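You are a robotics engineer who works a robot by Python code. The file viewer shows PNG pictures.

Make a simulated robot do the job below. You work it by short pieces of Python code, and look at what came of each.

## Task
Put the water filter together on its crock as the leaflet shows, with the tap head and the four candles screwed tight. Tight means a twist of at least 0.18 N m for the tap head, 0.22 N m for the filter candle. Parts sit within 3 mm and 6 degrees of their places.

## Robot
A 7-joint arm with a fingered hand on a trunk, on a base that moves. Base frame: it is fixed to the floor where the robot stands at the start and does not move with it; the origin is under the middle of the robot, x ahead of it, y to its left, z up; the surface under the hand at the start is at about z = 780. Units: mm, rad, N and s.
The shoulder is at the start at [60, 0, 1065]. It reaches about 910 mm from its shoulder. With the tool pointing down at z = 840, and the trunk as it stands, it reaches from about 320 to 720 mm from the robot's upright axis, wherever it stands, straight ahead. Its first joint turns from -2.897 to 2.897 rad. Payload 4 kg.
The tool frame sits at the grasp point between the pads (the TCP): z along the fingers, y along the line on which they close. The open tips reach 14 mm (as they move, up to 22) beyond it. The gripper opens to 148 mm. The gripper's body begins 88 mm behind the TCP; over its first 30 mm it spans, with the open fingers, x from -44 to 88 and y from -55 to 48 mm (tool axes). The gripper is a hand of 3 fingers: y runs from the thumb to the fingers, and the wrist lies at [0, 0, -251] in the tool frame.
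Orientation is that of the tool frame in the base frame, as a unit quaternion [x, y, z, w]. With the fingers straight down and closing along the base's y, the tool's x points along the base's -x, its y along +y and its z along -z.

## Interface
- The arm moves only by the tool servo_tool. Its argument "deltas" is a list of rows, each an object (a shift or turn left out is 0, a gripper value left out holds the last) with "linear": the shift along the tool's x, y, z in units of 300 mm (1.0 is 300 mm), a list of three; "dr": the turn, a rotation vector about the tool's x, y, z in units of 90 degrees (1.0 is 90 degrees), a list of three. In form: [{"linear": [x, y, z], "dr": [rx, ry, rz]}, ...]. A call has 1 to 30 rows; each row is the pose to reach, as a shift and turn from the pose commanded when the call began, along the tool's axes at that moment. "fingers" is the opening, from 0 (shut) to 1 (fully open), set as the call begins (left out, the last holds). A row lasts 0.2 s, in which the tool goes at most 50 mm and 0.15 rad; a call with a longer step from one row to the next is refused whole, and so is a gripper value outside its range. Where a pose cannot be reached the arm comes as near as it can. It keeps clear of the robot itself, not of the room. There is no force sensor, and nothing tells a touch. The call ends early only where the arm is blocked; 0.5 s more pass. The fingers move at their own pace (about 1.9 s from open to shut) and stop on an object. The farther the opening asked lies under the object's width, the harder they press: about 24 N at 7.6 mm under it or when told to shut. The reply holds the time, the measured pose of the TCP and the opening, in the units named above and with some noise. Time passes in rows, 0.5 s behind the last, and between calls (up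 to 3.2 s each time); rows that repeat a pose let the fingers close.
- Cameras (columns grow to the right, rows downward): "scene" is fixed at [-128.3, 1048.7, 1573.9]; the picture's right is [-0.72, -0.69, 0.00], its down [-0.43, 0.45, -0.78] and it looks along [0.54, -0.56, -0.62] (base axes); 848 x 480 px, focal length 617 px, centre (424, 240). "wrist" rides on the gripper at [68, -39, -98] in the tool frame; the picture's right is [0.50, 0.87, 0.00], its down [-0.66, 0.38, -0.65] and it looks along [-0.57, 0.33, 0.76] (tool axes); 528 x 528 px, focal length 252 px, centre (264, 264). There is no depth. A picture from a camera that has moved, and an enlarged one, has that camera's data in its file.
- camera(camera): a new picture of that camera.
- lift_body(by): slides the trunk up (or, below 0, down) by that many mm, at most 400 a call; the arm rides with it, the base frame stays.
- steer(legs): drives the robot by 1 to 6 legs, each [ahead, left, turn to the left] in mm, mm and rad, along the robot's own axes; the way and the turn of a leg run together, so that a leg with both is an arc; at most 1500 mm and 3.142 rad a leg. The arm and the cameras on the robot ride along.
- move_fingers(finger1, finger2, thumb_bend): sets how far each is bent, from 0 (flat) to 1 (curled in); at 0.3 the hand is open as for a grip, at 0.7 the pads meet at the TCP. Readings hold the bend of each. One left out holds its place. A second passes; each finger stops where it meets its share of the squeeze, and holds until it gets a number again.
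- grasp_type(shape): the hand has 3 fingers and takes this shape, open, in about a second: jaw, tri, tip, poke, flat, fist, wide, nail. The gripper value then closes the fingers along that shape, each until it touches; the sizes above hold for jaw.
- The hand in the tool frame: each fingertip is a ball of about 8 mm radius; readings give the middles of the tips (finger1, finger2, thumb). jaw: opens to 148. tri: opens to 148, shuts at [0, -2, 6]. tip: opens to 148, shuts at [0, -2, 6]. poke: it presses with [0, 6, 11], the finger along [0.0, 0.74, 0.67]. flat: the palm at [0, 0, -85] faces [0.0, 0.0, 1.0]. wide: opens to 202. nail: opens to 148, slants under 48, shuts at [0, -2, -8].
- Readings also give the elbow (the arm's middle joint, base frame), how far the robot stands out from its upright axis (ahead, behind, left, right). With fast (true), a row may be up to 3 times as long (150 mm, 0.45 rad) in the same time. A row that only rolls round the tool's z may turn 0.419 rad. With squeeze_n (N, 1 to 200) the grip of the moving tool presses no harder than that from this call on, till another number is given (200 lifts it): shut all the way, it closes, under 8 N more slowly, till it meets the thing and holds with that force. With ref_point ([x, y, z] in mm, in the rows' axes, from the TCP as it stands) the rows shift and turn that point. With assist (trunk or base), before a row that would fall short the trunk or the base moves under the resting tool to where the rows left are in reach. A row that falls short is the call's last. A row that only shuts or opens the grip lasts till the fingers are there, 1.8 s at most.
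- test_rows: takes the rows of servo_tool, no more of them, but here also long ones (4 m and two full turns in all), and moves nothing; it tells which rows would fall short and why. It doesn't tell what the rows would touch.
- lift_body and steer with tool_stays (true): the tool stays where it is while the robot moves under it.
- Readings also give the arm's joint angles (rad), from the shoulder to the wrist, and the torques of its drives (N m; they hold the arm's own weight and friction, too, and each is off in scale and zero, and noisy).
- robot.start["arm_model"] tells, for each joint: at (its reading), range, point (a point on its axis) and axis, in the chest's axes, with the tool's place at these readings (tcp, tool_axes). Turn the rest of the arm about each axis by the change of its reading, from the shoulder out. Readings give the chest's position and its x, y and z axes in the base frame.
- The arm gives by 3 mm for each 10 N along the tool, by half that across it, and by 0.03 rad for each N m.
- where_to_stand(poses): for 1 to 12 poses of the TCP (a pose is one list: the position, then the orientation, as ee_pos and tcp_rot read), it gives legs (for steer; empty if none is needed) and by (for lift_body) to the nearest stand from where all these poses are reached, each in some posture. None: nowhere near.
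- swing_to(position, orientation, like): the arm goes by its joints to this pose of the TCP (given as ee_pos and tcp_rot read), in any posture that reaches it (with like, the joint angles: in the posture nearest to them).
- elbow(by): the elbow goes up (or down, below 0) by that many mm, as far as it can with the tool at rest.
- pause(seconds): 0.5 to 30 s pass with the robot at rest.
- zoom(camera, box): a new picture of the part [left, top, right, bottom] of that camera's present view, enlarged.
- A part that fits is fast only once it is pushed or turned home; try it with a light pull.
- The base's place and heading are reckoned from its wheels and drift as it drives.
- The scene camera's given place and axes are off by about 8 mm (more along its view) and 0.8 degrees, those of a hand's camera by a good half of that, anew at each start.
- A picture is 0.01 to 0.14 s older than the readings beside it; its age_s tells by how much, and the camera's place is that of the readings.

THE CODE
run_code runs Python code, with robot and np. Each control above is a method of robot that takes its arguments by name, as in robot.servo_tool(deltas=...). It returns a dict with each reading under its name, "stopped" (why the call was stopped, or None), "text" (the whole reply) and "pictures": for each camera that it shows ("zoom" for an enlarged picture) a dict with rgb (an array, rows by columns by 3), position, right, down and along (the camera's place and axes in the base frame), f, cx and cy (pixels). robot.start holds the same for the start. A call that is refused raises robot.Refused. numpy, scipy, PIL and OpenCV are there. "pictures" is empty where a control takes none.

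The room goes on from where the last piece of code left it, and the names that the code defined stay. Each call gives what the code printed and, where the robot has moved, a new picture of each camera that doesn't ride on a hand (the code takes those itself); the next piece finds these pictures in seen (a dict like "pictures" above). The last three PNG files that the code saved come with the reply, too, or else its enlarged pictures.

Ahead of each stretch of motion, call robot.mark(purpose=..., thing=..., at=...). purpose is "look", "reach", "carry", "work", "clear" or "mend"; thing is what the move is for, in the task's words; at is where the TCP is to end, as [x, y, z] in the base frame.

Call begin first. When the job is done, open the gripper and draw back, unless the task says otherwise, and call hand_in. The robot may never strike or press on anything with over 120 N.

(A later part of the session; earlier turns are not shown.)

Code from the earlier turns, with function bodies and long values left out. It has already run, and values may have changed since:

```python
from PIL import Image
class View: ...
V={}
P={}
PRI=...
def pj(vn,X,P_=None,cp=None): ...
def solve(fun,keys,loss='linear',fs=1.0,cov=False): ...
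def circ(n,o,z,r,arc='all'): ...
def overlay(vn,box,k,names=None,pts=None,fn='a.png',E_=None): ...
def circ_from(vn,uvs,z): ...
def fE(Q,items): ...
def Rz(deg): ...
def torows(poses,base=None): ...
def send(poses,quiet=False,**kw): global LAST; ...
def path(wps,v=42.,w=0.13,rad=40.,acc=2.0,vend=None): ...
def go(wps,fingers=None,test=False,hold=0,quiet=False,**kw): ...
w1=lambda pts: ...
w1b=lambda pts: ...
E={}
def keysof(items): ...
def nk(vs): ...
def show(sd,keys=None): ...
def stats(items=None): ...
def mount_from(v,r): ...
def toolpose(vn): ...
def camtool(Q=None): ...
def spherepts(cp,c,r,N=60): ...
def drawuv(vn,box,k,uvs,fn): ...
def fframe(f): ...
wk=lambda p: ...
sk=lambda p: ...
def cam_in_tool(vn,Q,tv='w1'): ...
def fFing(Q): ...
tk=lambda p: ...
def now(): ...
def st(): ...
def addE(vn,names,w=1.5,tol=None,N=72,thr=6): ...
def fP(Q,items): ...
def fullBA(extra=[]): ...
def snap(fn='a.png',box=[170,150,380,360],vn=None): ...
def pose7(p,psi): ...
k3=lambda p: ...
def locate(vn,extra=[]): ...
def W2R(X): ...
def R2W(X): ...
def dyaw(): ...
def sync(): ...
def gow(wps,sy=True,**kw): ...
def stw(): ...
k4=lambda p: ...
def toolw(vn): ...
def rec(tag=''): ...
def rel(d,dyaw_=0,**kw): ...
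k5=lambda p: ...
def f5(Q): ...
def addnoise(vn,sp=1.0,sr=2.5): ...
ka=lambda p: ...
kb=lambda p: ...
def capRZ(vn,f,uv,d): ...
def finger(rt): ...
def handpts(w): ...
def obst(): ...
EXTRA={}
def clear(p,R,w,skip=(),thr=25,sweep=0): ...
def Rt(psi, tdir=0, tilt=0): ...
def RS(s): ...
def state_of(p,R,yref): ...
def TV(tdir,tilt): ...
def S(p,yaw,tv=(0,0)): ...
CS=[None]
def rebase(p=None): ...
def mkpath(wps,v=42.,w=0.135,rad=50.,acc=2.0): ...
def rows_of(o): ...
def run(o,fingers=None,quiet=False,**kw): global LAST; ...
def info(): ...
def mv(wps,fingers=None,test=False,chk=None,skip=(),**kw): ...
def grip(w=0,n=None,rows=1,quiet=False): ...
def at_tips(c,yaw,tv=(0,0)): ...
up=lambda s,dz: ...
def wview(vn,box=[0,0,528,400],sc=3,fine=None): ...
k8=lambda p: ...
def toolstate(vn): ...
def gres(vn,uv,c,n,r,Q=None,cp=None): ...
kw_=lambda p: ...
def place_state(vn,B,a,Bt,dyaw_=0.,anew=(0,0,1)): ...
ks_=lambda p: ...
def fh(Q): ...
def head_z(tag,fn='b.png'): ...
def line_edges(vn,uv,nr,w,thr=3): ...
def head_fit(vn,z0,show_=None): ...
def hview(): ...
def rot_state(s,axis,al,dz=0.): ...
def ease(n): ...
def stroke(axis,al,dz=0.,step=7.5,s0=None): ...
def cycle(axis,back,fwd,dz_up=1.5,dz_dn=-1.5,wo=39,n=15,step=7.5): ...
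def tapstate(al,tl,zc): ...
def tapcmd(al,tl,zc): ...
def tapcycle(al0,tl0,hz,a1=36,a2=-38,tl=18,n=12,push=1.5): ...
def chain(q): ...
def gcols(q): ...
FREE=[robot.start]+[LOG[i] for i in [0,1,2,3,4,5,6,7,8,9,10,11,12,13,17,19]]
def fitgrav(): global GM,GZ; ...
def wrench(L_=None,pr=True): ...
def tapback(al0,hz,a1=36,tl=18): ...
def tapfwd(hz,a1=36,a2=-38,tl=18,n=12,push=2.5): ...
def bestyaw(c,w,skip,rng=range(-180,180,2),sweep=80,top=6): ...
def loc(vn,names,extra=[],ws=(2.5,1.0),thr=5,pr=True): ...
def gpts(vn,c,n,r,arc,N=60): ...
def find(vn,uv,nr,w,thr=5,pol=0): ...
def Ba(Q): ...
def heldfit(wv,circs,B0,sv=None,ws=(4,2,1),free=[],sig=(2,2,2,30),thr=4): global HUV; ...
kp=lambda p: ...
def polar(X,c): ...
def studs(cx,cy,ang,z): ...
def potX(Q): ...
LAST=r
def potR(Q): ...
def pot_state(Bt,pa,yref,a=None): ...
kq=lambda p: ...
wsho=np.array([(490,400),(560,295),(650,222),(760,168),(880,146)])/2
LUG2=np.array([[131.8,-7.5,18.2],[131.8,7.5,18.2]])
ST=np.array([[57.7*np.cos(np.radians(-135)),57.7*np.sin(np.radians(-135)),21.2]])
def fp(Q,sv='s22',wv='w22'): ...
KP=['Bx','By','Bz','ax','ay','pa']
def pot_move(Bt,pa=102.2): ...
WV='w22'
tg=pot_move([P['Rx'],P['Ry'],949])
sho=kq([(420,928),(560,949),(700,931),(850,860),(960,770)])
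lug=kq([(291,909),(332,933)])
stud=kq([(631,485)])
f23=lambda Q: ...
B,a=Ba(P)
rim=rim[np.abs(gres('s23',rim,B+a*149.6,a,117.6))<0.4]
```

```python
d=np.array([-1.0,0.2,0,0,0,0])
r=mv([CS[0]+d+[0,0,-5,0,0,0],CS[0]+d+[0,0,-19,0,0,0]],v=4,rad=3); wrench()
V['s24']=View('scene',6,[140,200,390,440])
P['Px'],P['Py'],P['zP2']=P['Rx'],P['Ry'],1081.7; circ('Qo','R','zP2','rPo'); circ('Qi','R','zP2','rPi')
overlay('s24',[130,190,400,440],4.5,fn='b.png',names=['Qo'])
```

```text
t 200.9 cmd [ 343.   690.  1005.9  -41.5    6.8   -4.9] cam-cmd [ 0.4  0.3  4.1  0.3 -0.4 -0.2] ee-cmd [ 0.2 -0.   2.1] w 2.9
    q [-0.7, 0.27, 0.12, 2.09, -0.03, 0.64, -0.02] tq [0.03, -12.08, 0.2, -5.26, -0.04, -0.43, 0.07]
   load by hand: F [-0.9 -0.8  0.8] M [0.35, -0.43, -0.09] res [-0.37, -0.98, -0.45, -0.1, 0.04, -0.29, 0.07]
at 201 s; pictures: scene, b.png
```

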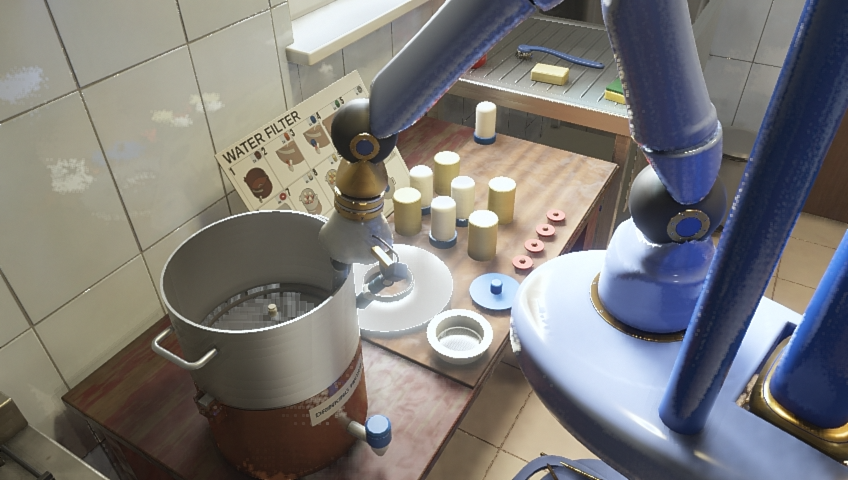

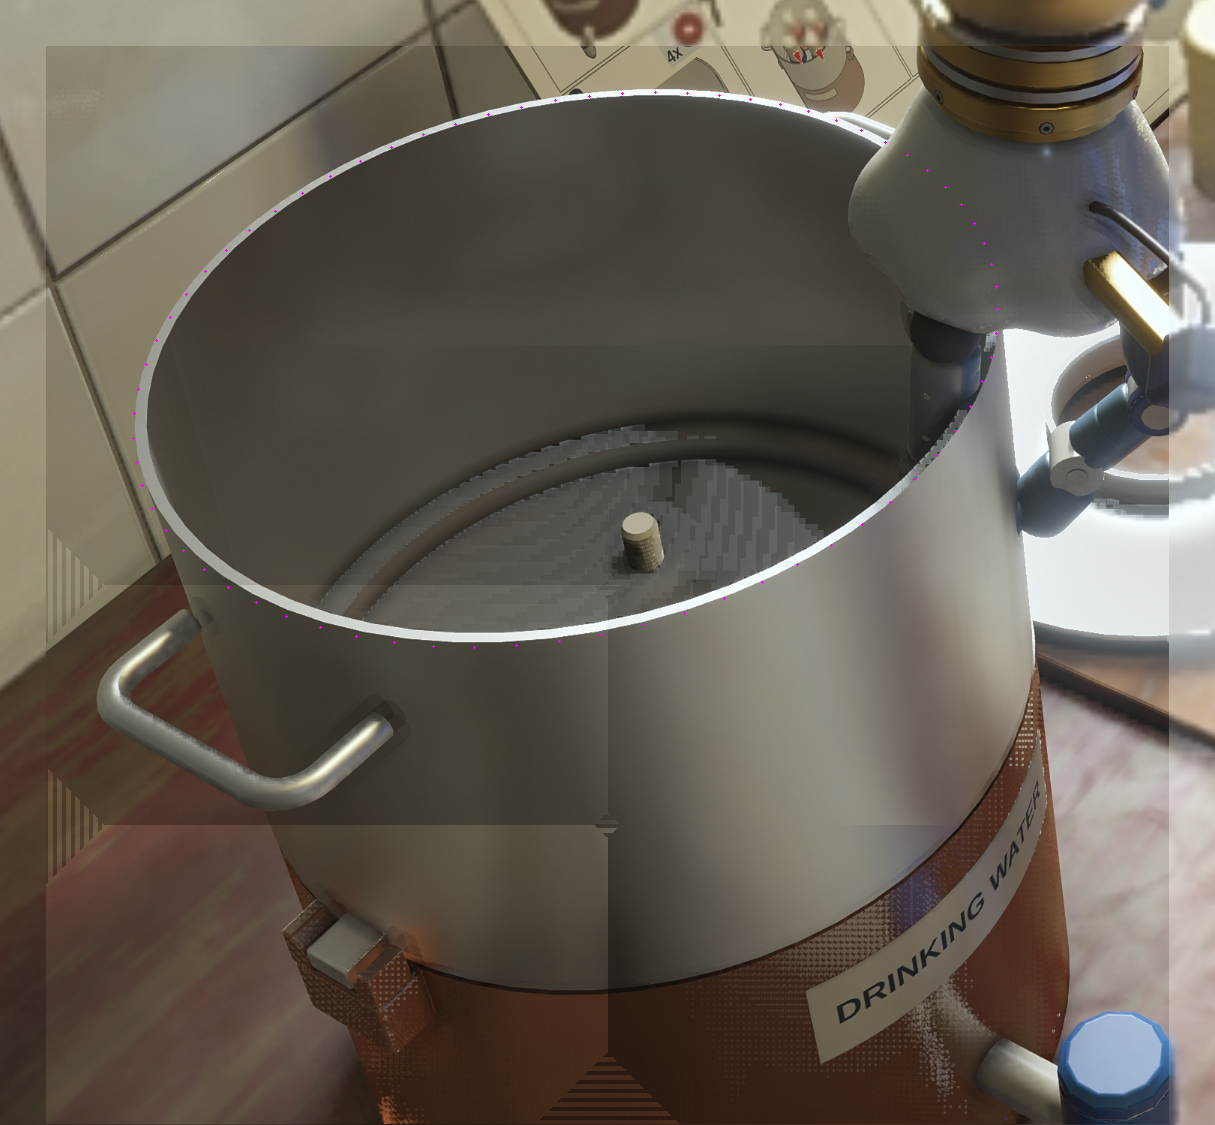

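```python
EXTRA['pot']=(P['Rx'],P['Ry'],114.5,117.6,1082)
for i,a_ in enumerate([102.2,-77.8]):
    for j,d_ in enumerate([-20,0,20]):
        c=np.array([np.cos(np.radians(a_)),np.sin(np.radians(a_))]); q=np.array([P['Rx'],P['Ry']])+c*138+np.array([-c[1],c[0]])*d_; EXTRA[f'hd{i}{j}']=(q[0],q[1],0,20,1058)
for i in '1234': EXTRA['W'+i]=(P[f'W{i}x'],P[f'W{i}y'],0,19.8,805.5)
_obst=obst
def obst():
    o=_obst(); 
    if 'pot' in o: o.pop('R'); o['floor']=(P['Rx'],P['Ry'],0,114,938.5)
    return o
gW=at_tips([P['W4x'],P['W4y'],805],-77); print(clear(gW[:3],RS(gW),50,skip=['W4'],sweep=50))
robot.mark(purpose='reach',thing='washer',at=gW[:3].round().tolist())
s0_=CS[0]
wps=[(s0_+[0,0,60,0,0,0],22),s0_+[-3,-3,125,0,-3,2],S([345,480,1110],-60),up(gW,150),(up(gW,42),28)]
o=mv(wps,test=True,chk=48,rad=[20,30,90,60])
```

```text
[(3.4, 'board', 'f12'), (4.7, 'W3', 'f22'), (9.5, 'K', 'f12'), (20.9, 'S2', 'palm')]
rows 21 clear {'pot': (-4.3, 'f20', [343.0, 690.0, 1006.0])}
every row is in reach
fingertips at the last pose, as now bent (base frame): [[350.0, 275.0, 849.0], [352.0, 266.0, 850.0], [339.0, 268.0, 848.0]]
at 201 s; pictures: scene
```

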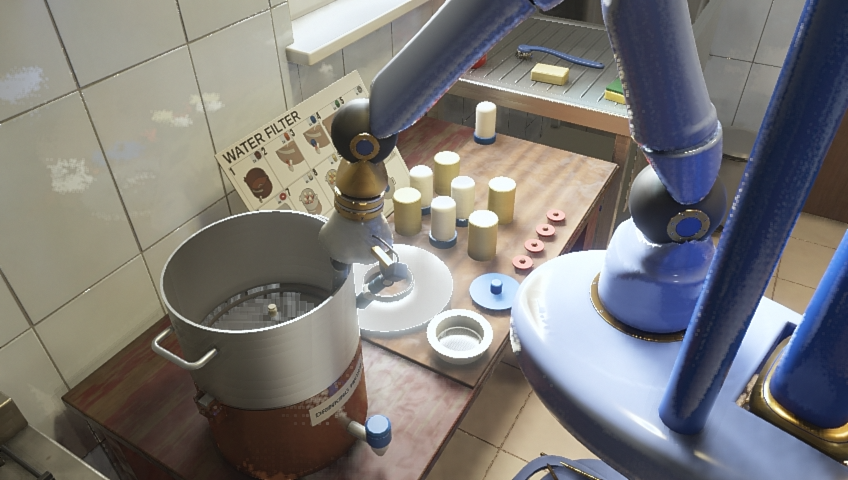

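```python
wps=[(s0_+[1.5,1.5,60,0,0,0],22),s0_+[0,0,125,0,-3,2],S([345,480,1110],-60),up(gW,150),(up(gW,42),28)]
o=mkpath(wps,rad=[20,30,90,60])
r=run(np.r_[[CS[0]],o],fingers=49); FREE.append(LAST)
V['s25']=View('scene',6,[140,200,390,440])
P['Qx'],P['Qy']=P['Rx'],P['Ry']; circ('Qo','Q','zP2','rPo'); circ('Qi','Q','zP2','rPi')
for w_ in (1.0,0.5):
    addE('s25',['Qo','Qi'],w_); it=[(k,v) for k,v in E.items() if k[0]=='s25']; sd=solve(lambda Q:fE(Q,it)/0.3,['Qx','Qy','zP2'],loss='cauchy',fs=1)
show(sd); stats(it)
overlay('s25',[130,190,400,440],4,fn='b.png',names=['Qo'],pts=studs(P['Qx'],P['Qy'],57.2,953.3))
wview('w25',[0,0,528,400],2.5,fine=[190,120,360,270]); e=loc('w25',['W4','W3','K']); overlay('w25',[0,0,528,400],2.2,fn='a.png',names=['W4','W3','K','W2'])
```

```text
t 208.3 cmd [349.4 263.4 852.8 -77.    0.    0. ] cam-cmd [ 1.7  0.4  2.6  0.2 -0.2  0.1] ee-cmd [-0.  -1.2  1.9] w 48.0
    q [0.21, 0.56, -0.22, 2.36, 0.47, 0.26, -1.08] tq [0.67, -12.22, -0.15, -2.66, -0.04, 0.08, -0.02]
Qx=416.2±0.2, Qy=773.2±0.1, zP2=1081.4±0.2
s25/Qo:71 0.04; s25/Qi:72 0.03
w25_x=-0.8±0.3, w25_y=0.6±0.2, w25_z=0.0±0.2, w25_rx=-0.8±0.9, w25_ry=-0.0±1.9, w25_rz=1.5±0.6
w25/W4:72 0.07; w25/W3:72 0.06; w25/K:40 0.04
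   tool-cmd [ 0.9  1.1  2.7  0.3 -0.2  0.1]
at 208 s; pictures: scene, b.png, a.png
```

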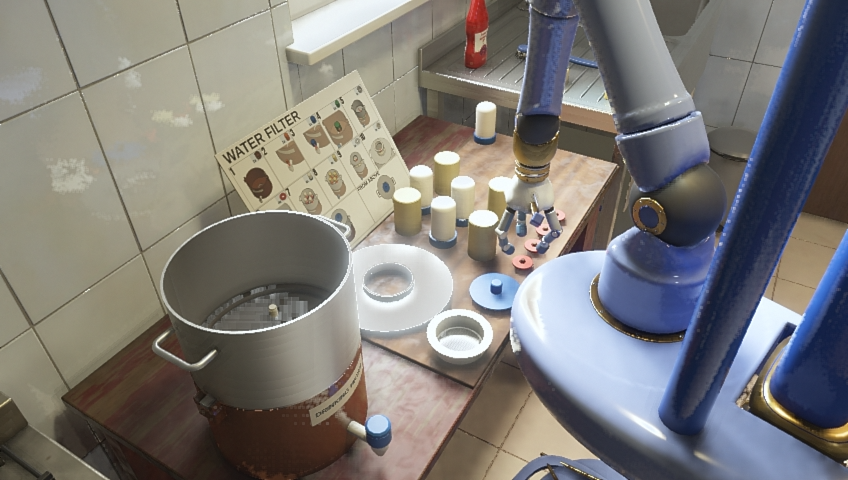

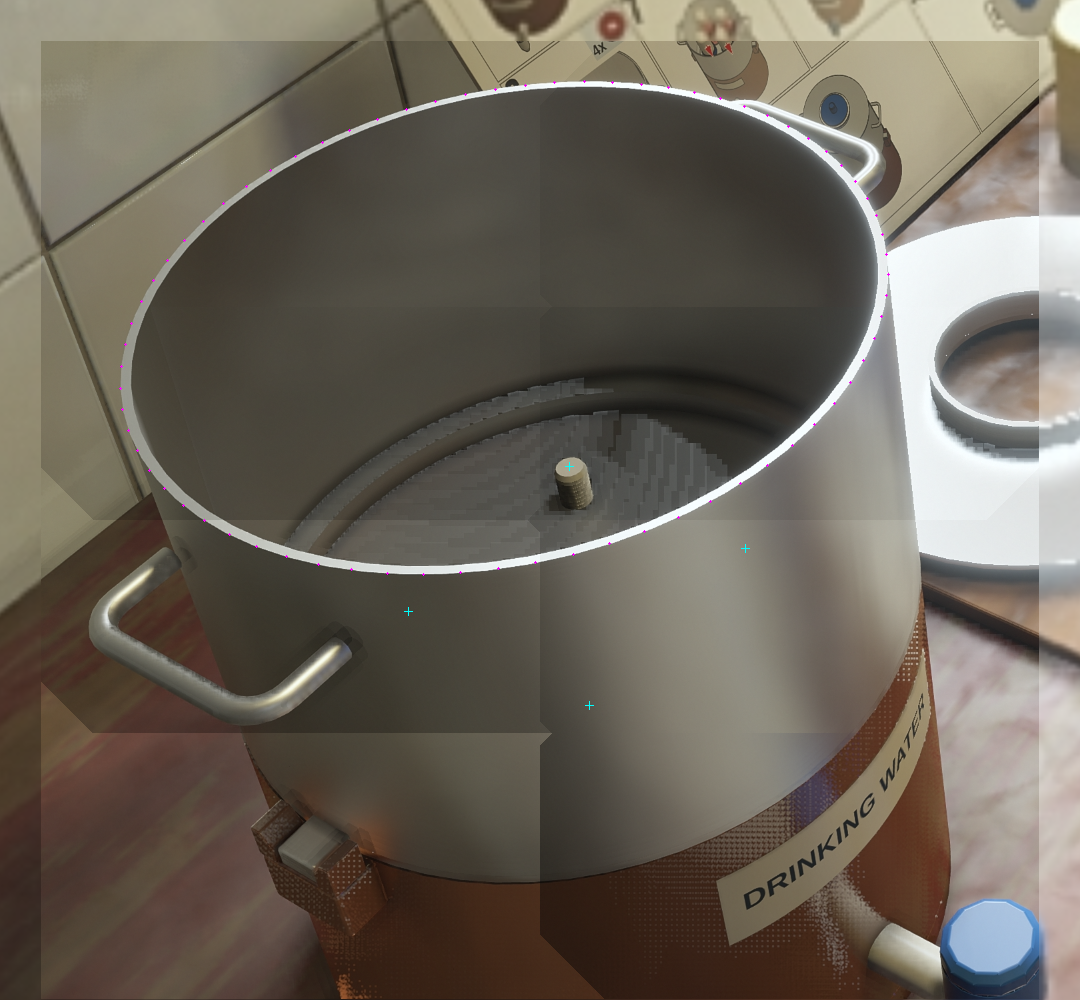

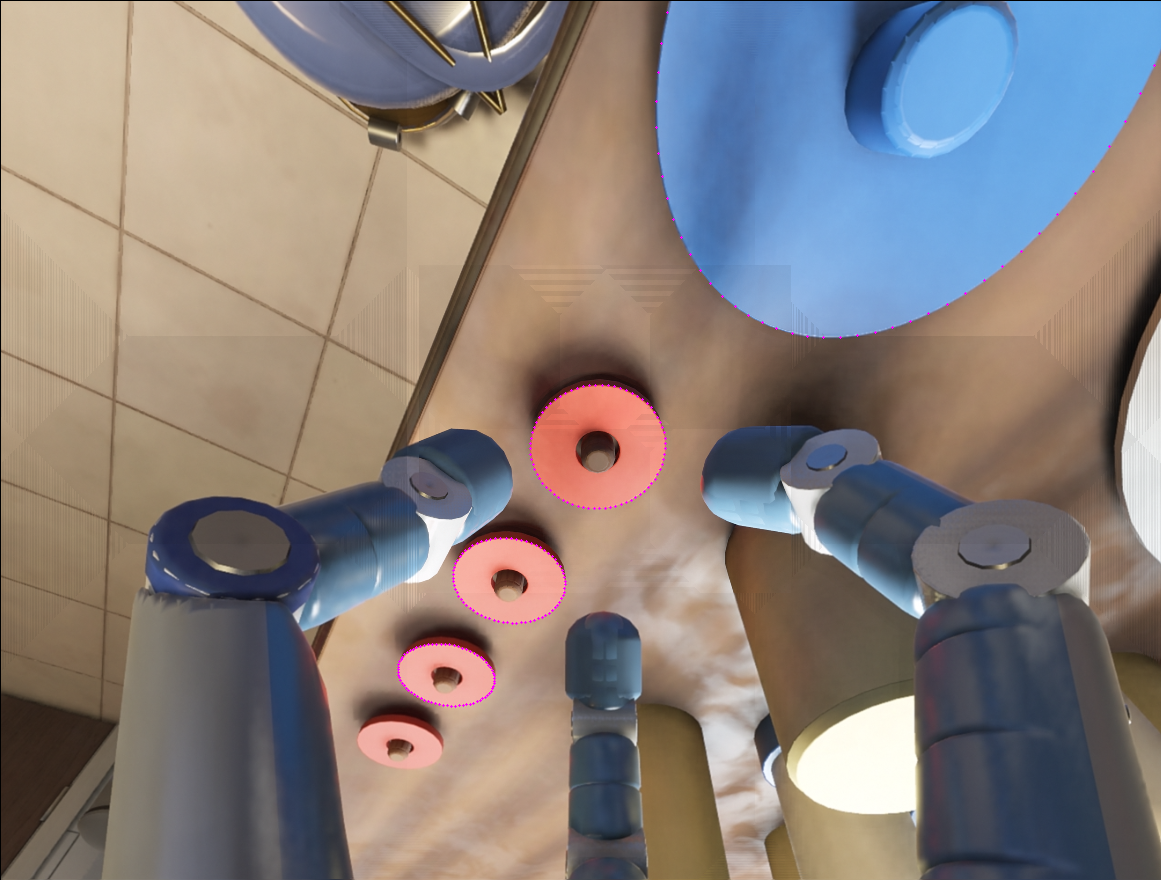

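```python
print('hole',circ_from('w25',np.array([(576,452),(620,452),(598,431)])/2.2,P['zW']),[circ_from('w25',np.array([(545,405),(598,378),(650,400)])/2.2,z) for z in (801,802.5)])
gW=at_tips([P['W4x'],P['W4y'],804.3],-77)
tg=gW-[0.6,0.8,2.3,0.2,-0.1,0.1]
r=mv([up(tg,20),tg],v=14,rad=10)
wview('w26',[190,150,370,330],3); e=loc('w26',['W4'],pr=False); print(toolstate('w26')-gW)
```

```text
hole [349.4 263.4   6.5   0. ] [array([349.2, 264. ,  19.5,   0. ]), array([348.6, 264.5,  19.3,   0. ])]
t 209.9 cmd [348.8 262.6 807.8 -77.2   0.1  -0.1] cam-cmd [ 1.2 -0.2  2.5  0.4 -0.4  0.2] ee-cmd [ 1.9 -1.1  3.3] w 48.0
    q [0.32, 0.7, -0.1, 2.33, 0.5, 0.13, -1.12] tq [0.75, -13.37, 0.34, -1.65, -0.04, 0.03, -0.05]
   tool-cmd [ 1.2  1.2  4.1  0.4 -0.2  0.2]
[ 0.6  0.4  1.8  0.2 -0.1  0.1]
at 210 s; pictures: scene, 770_zoom.png, 771_zoom.png, 772_zoom.png
```

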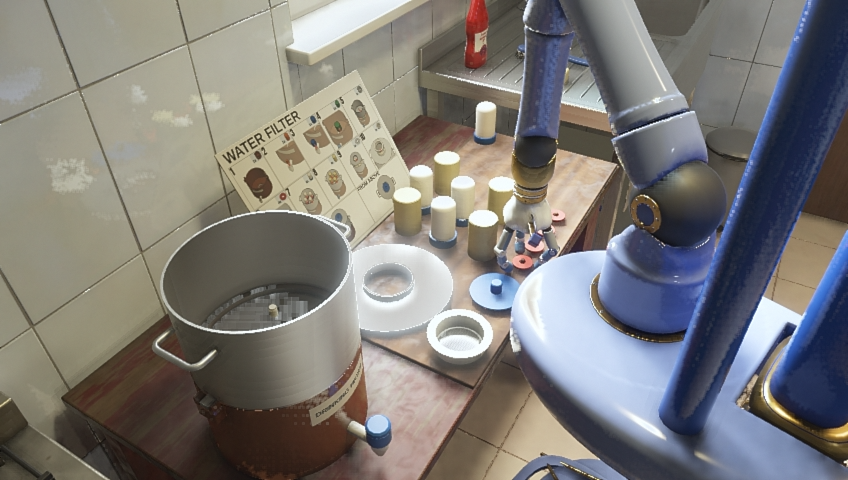

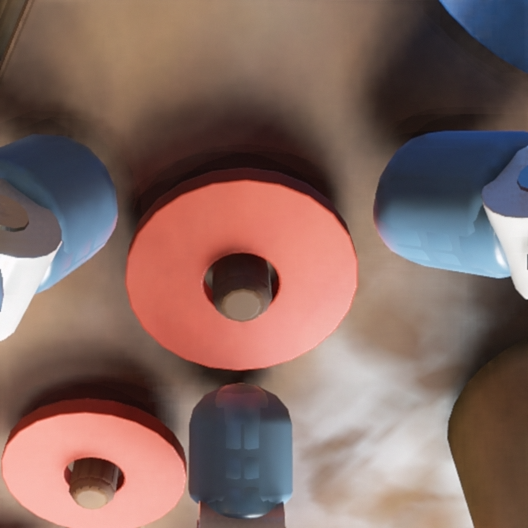

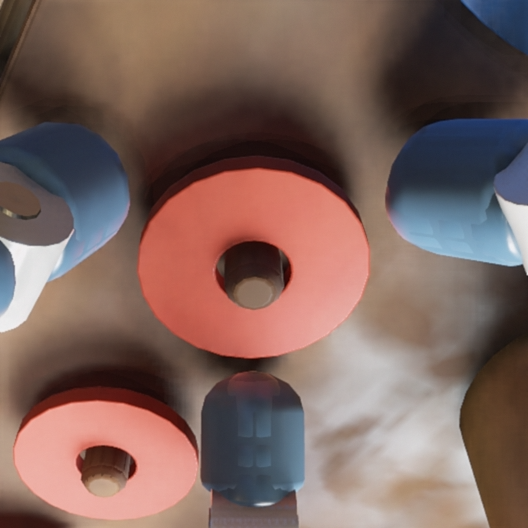

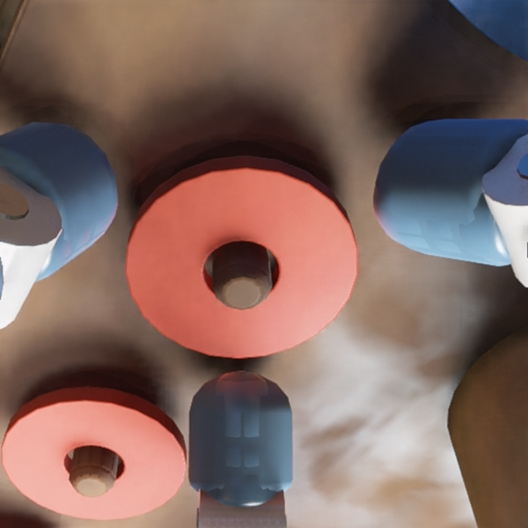

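```python
r=mv([CS[0]+[-0.4,-0.2,-2.1,0,0,0]],v=3,quiet=True)
r=grip(0,8); snap('a.png',[190,150,370,330]);
```

```text
t 211.6 cmd [348.4 262.4 805.7 -77.2   0.1  -0.1] cam-cmd [ 1.1  1.4  3.1 -0.1 -0.3  0.1] ee-cmd [ 0.9 -2.4  2.4] w 33.0
    q [0.33, 0.71, -0.1, 2.33, 0.5, 0.12, -1.12] tq [0.5, -13.15, 0.03, -2.03, -0.04, 0.07, 0.0]
    tips [ 21.9  12.    6.5 -21.3  12.3   5.7   0.  -25.2   6.1]
at 212 s; pictures: scene, a.png
```

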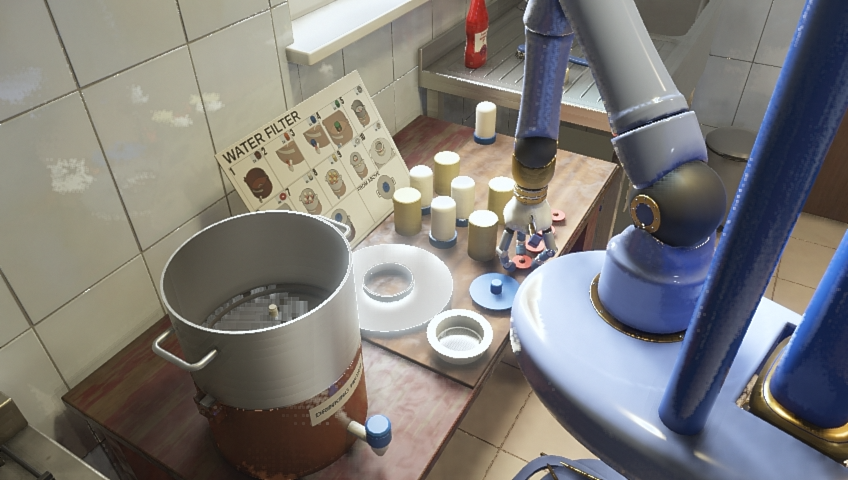

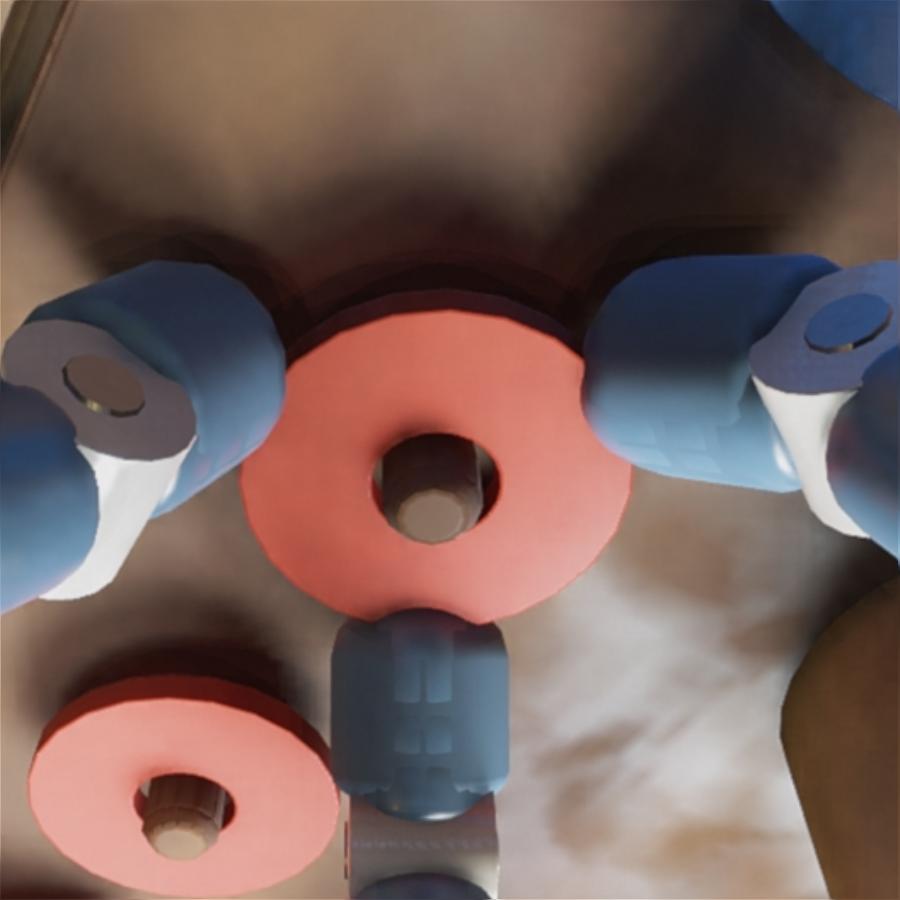

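```python
P.update(sa=57.2,sr=57.7,zSt=953.3)
def stud(k,Q=None):
    Q=Q or P; a_=np.radians(Q['sa']+90*k); return np.array([Q['Qx']+Q['sr']*np.cos(a_),Q['Qy']+Q['sr']*np.sin(a_),Q['zSt']])
EXTRA['pot']=(P['Qx'],P['Qy'],114.5,117.6,1081.5)
def into_pot(k,psi,zend,zc=1135,lift=30,v_end=28):
    s0_=CS[0]; st_=stud(k); e_=S([st_[0],st_[1],zend],psi)
    midp=(s0_[:3]+e_[:3])/2; midp[2]=zc-10; midp[1]=min(midp[1],500)
    return [(up(s0_,lift),12),S([s0_[0],s0_[1],max(s0_[2]+120,960)],s0_[3]),S(midp,(s0_[3]+psi)/2),S([e_[0],e_[1],zc],psi),(e_,v_end)]
EXTRA.pop('W4')
robot.mark(purpose='carry',thing='washer',at=[465,742,953])
wps=into_pot(3,-2.8,986)
o=mv(wps,test=True,chk=35,rad=[12,60,90,25])
```

```text
rows 25 clear {'board': (-1.8, 'th2', [348.0, 262.0, 806.0]), 'W3': (4.1, 'f22', [348.0, 262.0, 806.0]), 'K': (11.3, 'f11', [348.0, 262.0, 806.0]), 'pot': (5.8, 'th0', [465.0, 742.0, 1035.0]), 'hd12': (13.6, 'th0', [465.0, 742.0, 1014.0])}
every row is in reach
fingertips at the last pose, as now bent (base frame): [[440.0, 764.0, 980.0], [483.0, 761.0, 980.0], [460.0, 725.0, 980.0]]
at 212 s; pictures: scene
```

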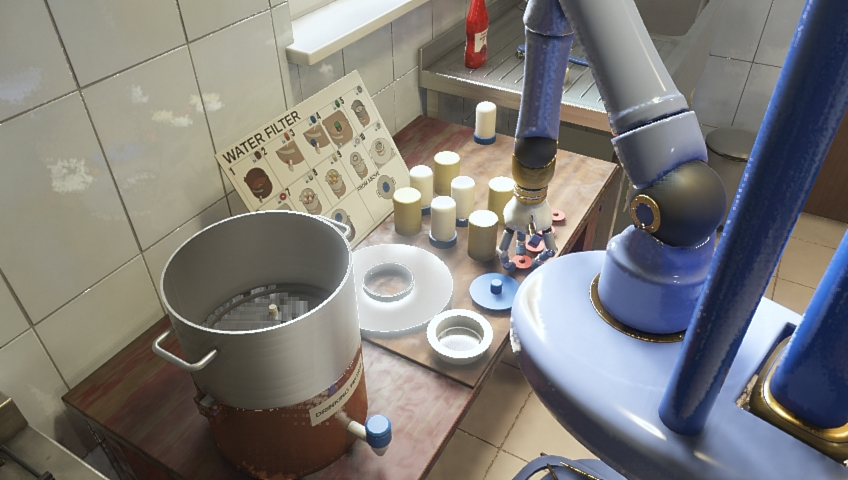

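```python
r=run(o); wrench()
wview('w27',[0,0,528,400],3,fine=[200,130,350,310]); V['s27']=View('scene',6,[220,260,330,335])
overlay('w27',[0,0,528,400],2.5,fn='a.png',names=[],pts=[stud(k) for k in range(4)]); overlay('s27',[220,250,330,340],8,fn='b.png',names=[],pts=[stud(3)])
```

```text
t 217.1 cmd [464.7 742.  986.   -2.8   0.    0. ] cam-cmd [ 0.5  0.2 -0.3 -0.  -0.1 -0.3] ee-cmd [ 0.4 -1.7 -1.1] w 33.8
    q [-0.7, 0.7, 0.02, 1.44, -0.02, 1.0, -0.79] tq [0.57, -17.46, 0.2, -6.22, -0.12, 0.19, 0.01]
   load by hand: F [2.  1.2 0.4] M [-0.43, 0.59, -0.01] res [0.17, 0.54, -0.29, -0.57, -0.03, 0.16, 0.01]
at 217 s; pictures: scene, a.png, b.png
```

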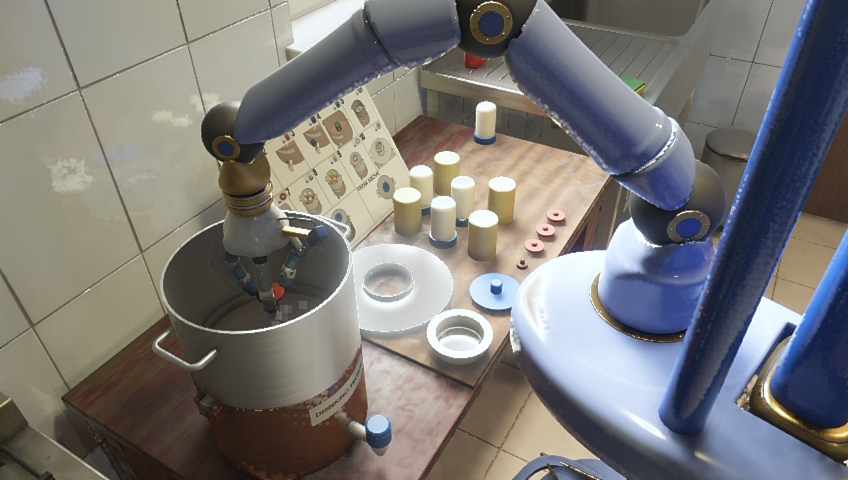

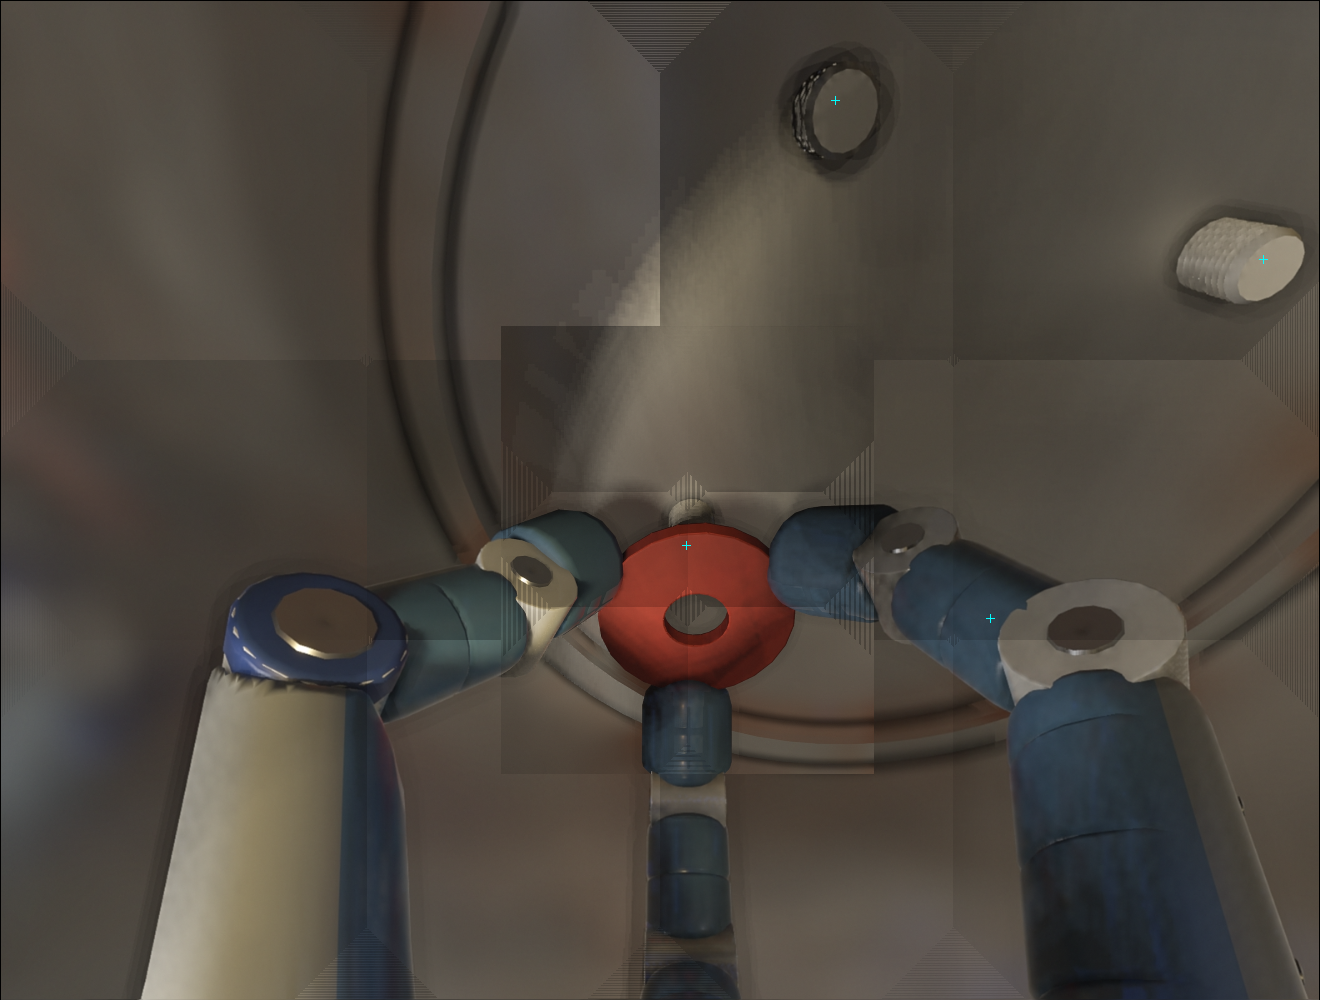

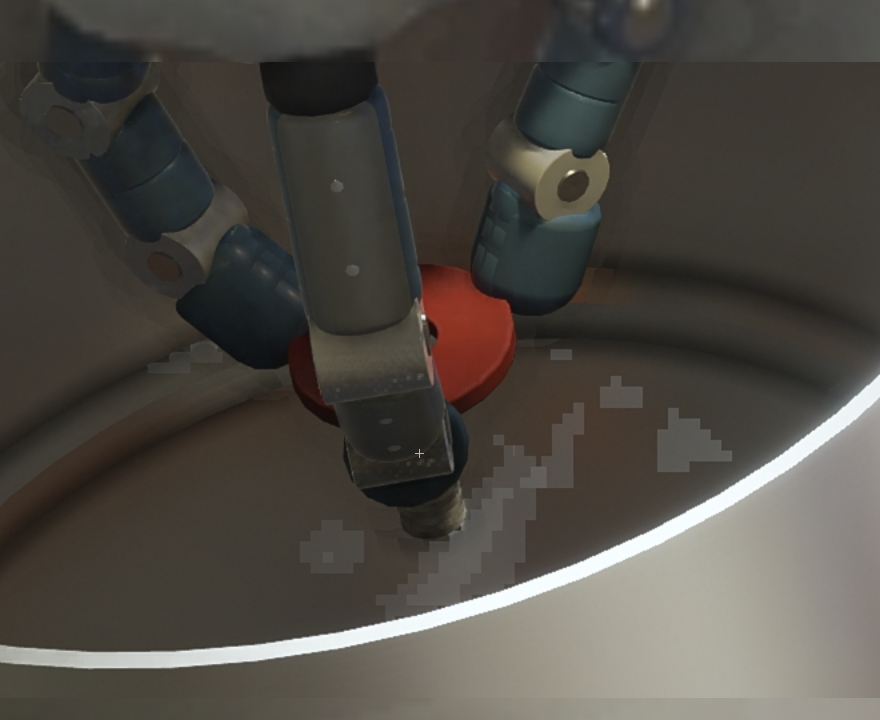

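```python
Image.fromarray(V['s25'].render([262,300,284,322],30)).save('b.png')
P.update(rsT=4.2,rsB=5.3,zF=938.5)
SO=[]   # (view,k,uv) stud top centres
SO+=[('s25',3,np.array((571.5,467))/4+[130,190]),('w27',2,np.array((845,110))/2.5),('w27',1,np.array((1271,268))/2.5)]
def fS(Q,views=None): return np.concatenate([(pj(vn,stud(k,Q),Q)-uv)/(0.2 if vn[0]=='s' else 0.35) for vn,k,uv in SO if views is None or vn in views])
base27=np.array([(669,518),(677,504),(691,499),(706,504),(714,518)])/2.5
PRI.update(sa=(57.2,1),sr=(57.7,0.2),zSt=(953.0,0.5),Qx=(416.1,0.4),Qy=(773.4,0.4))
def f27(Q): return np.r_[fS(Q),gres('w27',base27,stud(3,Q)-[0,0,14.8],[0,0,1],Q['rsB'],Q)/0.5]
PRI['rsB']=(5.3,0.3)
show(solve(f27,nk(['w27'])+['sa','sr','zSt','Qx','Qy','rsB'])); print(f27(P)); print(toolstate('w27')-CS[0])
pt,_=toolw('w27')
B,a=heldfit('w27',[(0,19.8,'near',None),(4,19.8,'all','far'),(4,6.5,'all',None)],pt+[0,0,-8],sv='s27',sig=(2,2,2,50))
drawuv('w27',[220,180,340,300],8,HUV['w27']+[gpts('w27',stud(3)-[0,0,14.8],[0,0,1],5.3,'near')[0]],'a.png'); print(B-pt,stud(3))
```

```text
w27_x=-0.6±0.4, w27_y=-1.5±0.4, w27_z=-0.5±0.5, w27_rx=-2.3±2.2, w27_ry=-0.6±2.2, w27_rz=-1.0±2.4, sa=57.0±0.2, sr=57.6±0.2, zSt=953.1±0.4, Qx=416.0±0.3, Qy=773.2±0.3, rsB=5.7±0.2
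[-0.9  0.2  0.3 -0.6 -0.5 -0.   0.1  0.4  0.5  0.1  0.3]
[-0.1 -1.6 -0.9 -0.1 -0.3 -0.3]
Bx=463.7±0.1, By=741.4±0.1, Bz=977.9±0.1, ax=-8.8±6.5, ay=8.5±5.6
    [('w27', 20, 0.21), ('w27', 43, 0.09), ('s27', 15, 0.11), ('w27', 60, 0.1)]
[-0.9  1.  -7.2] [464.3 741.8 953.1]
at 217 s; pictures: b.png, a.png
```

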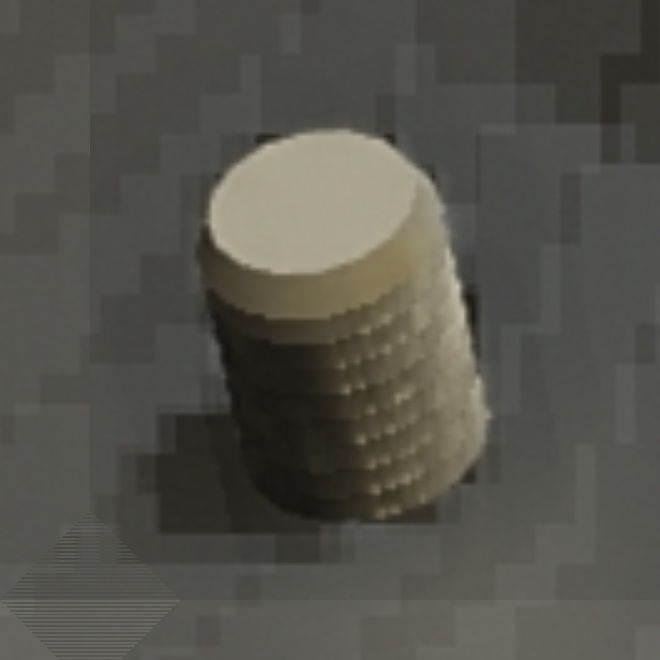

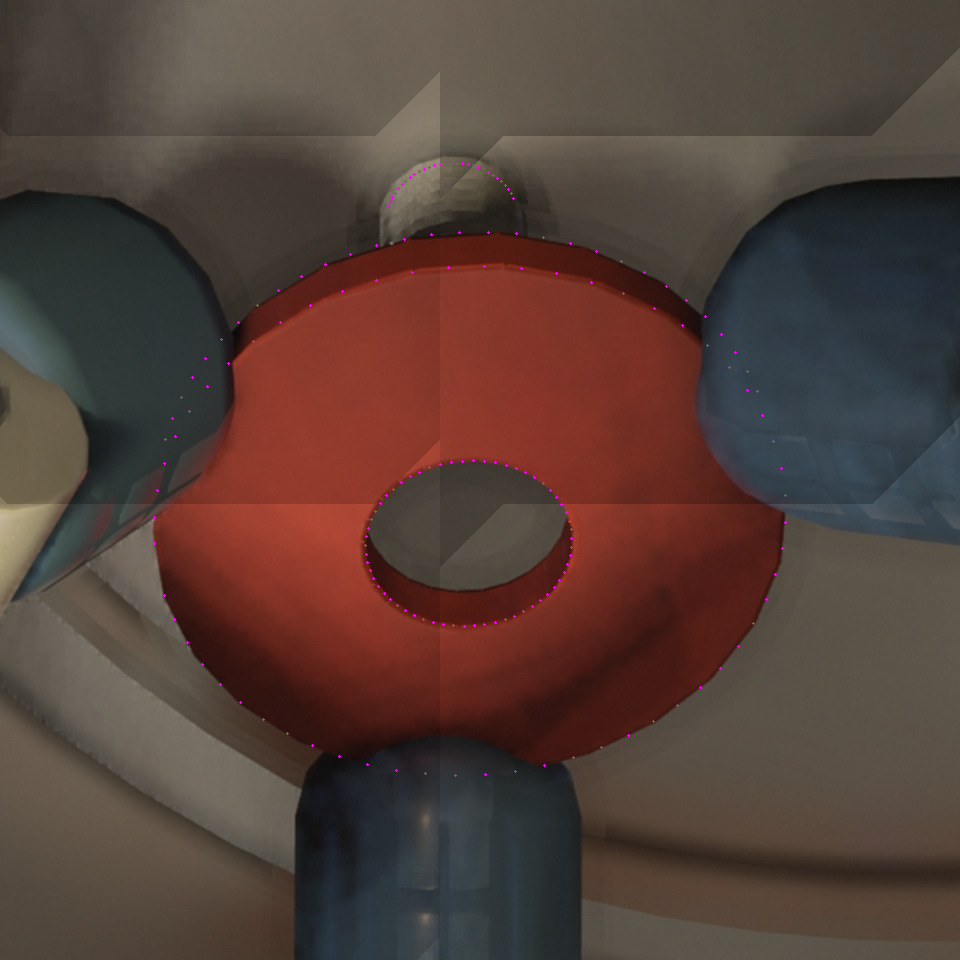

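```python
P['rsB']=5.9; PRI['rsB']=(5.9,0.1); P['rsT']=4.9
HT=toolw('w27')[1].T@(B-toolw('w27')[0])
d=np.r_[stud(3)[:2]-B[:2],955-B[2],0,0,0]
r=mv([CS[0]+d],v=10)
wview('w28',[0,0,528,200],3,fine=[225,190,330,290])
overlay('w28',[0,0,528,400],2.0,fn='b.png',names=[],pts=[stud(k) for k in range(4)]); overlay('w28',[220,180,340,300],8,fn='a.png',names=[],pts=[stud(3)])
```

```text
t 218.6 cmd [465.3 742.4 963.1  -2.8   0.    0. ] cam-cmd [-1.6  0.4  0.7  0.  -0.2 -0.1] ee-cmd [-0.5 -1.1 -0.3] w 34.7
    q [-0.7, 0.73, 0.02, 1.46, -0.02, 0.96, -0.79] tq [0.27, -19.0, 0.53, -5.44, -0.1, 0.05, 0.04]
at 219 s; pictures: scene, b.png, a.png
```

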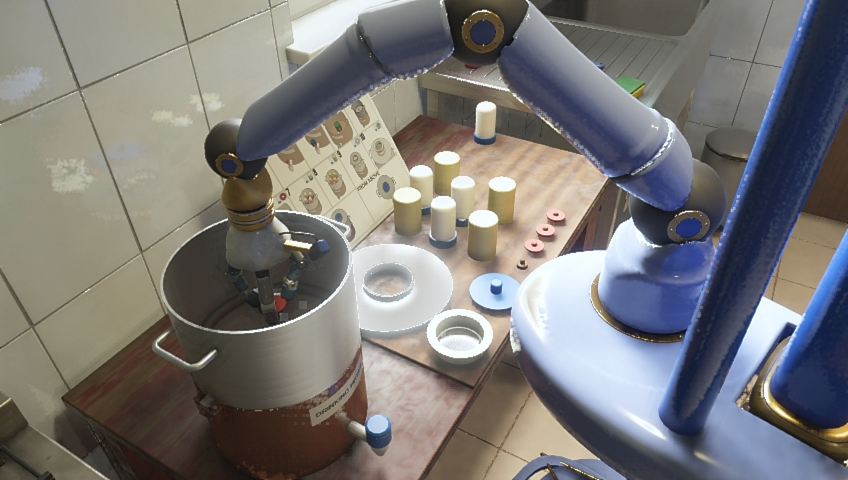

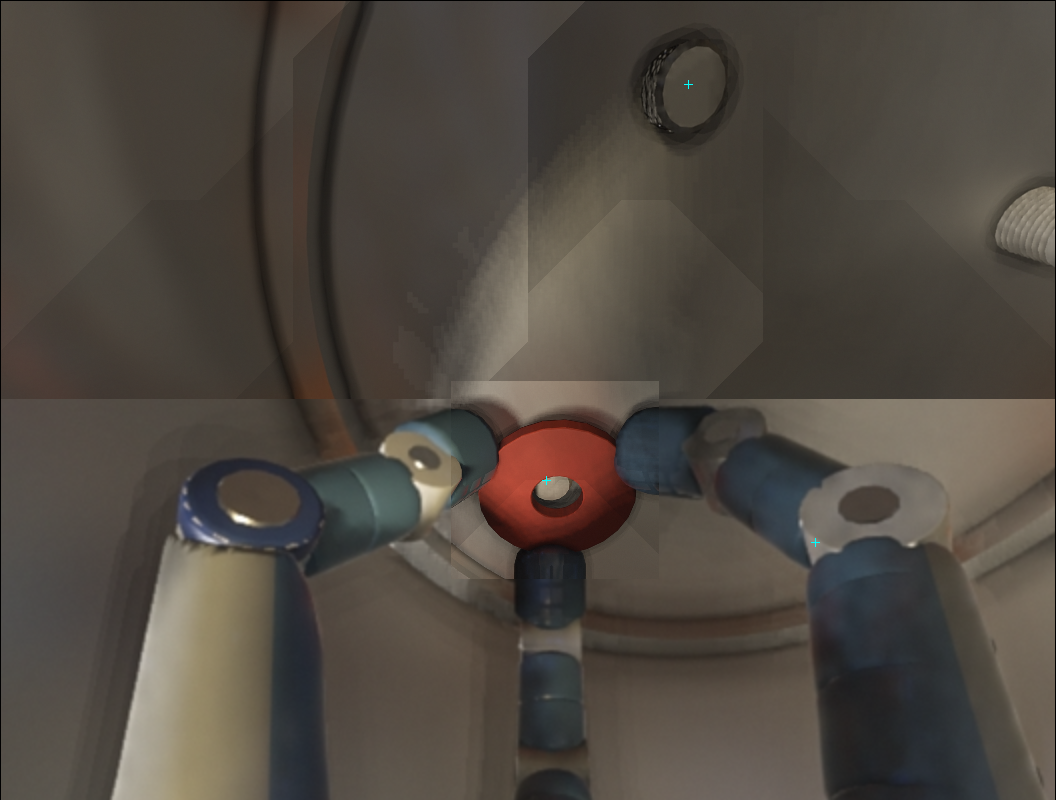

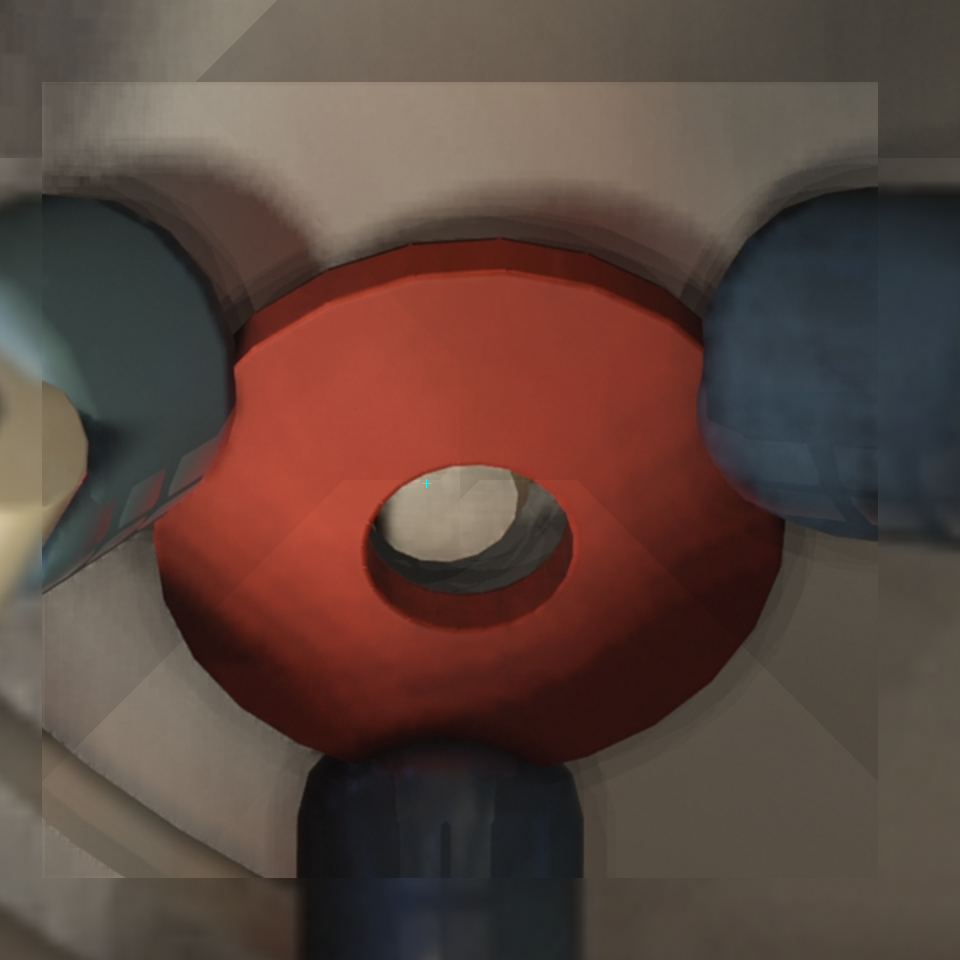

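```python
UPV=np.array([0,0,1.])
def locgen(vn,circs,ws=(3.5,2,1),thr=4,pr=True,fs=1):
    """circs: list of (centre,r,arc,pol); fits the view's pose"""
    for w in ws:
        obs=[]
        for c,r_,arc,pol in circs:
            try: e=find(vn,*gpts(vn,np.array(c,float),UPV,r_,arc),w,thr,pol)
            except Exception: continue
            if len(e)>3: obs.append((e,np.array(c,float),r_))
        sd=solve(lambda Q:np.concatenate([gres(vn,e,c,UPV,r_,Q)/0.6 for e,c,r_ in obs]),nk([vn]),loss='cauchy',fs=fs)
    if pr: show(sd); print('   ',[(len(e),round(float(np.median(np.abs(gres(vn,e,c,UPV,r_)))),2)) for e,c,r_ in obs])
    e=toolstate(vn)-CS[0]; print('   tool-cmd',e); return e
def drawc(vn,box,k,circs,fn,more=[]):
    L_=[]
    for c in circs:
        try: L_.append(gpts(vn,np.array(c[0],float),UPV,c[1],c[2])[0])
        except Exception: pass
    drawuv(vn,box,k,L_+list(more),fn)
top=np.array([(383,520),(405,550),(447,562),(490,549),(513,520),(518,490)])/8+[220,180]
show(solve(lambda Q:np.r_[gres('w28',top,stud(3),UPV,P['rsT'],Q)/0.3,(pj('w28',stud(2),Q)-np.array((694,87))/2)/0.4],nk(['w28'])))
pt,Rw=toolw('w28')
B,a=heldfit('w28',[(0,19.8,'near',None),(4,19.8,'all',None),(4,6.5,'all',None)],pt+Rw@HT,sig=(1,1,0.7,30),ws=(2,1))
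print('washer-stud',B-stud(3),toolstate('w28')-CS[0])
drawc('w28',[220,180,340,300],8,[(stud(3),4.9,'all')],'a.png',HUV['w28'])
```

```text
w28_x=0.1±0.3, w28_y=-0.9±0.3, w28_z=-0.9±0.2, w28_rx=-1.3±2.4, w28_ry=1.3±2.3, w28_rz=-4.8±1.6
Bx=463.2±0.2, By=742.6±0.1, Bz=955.6±0.3, ax=-5.1±7.5, ay=13.6±6.9
    [('w28', 21, 0.12), ('w28', 44, 0.1), ('w28', 60, 0.09)]
washer-stud [-1.1  0.8  2.5] [-1.5 -1.  -0.4 -0.3 -0.2 -0.1]
at 219 s; pictures: a.png
```

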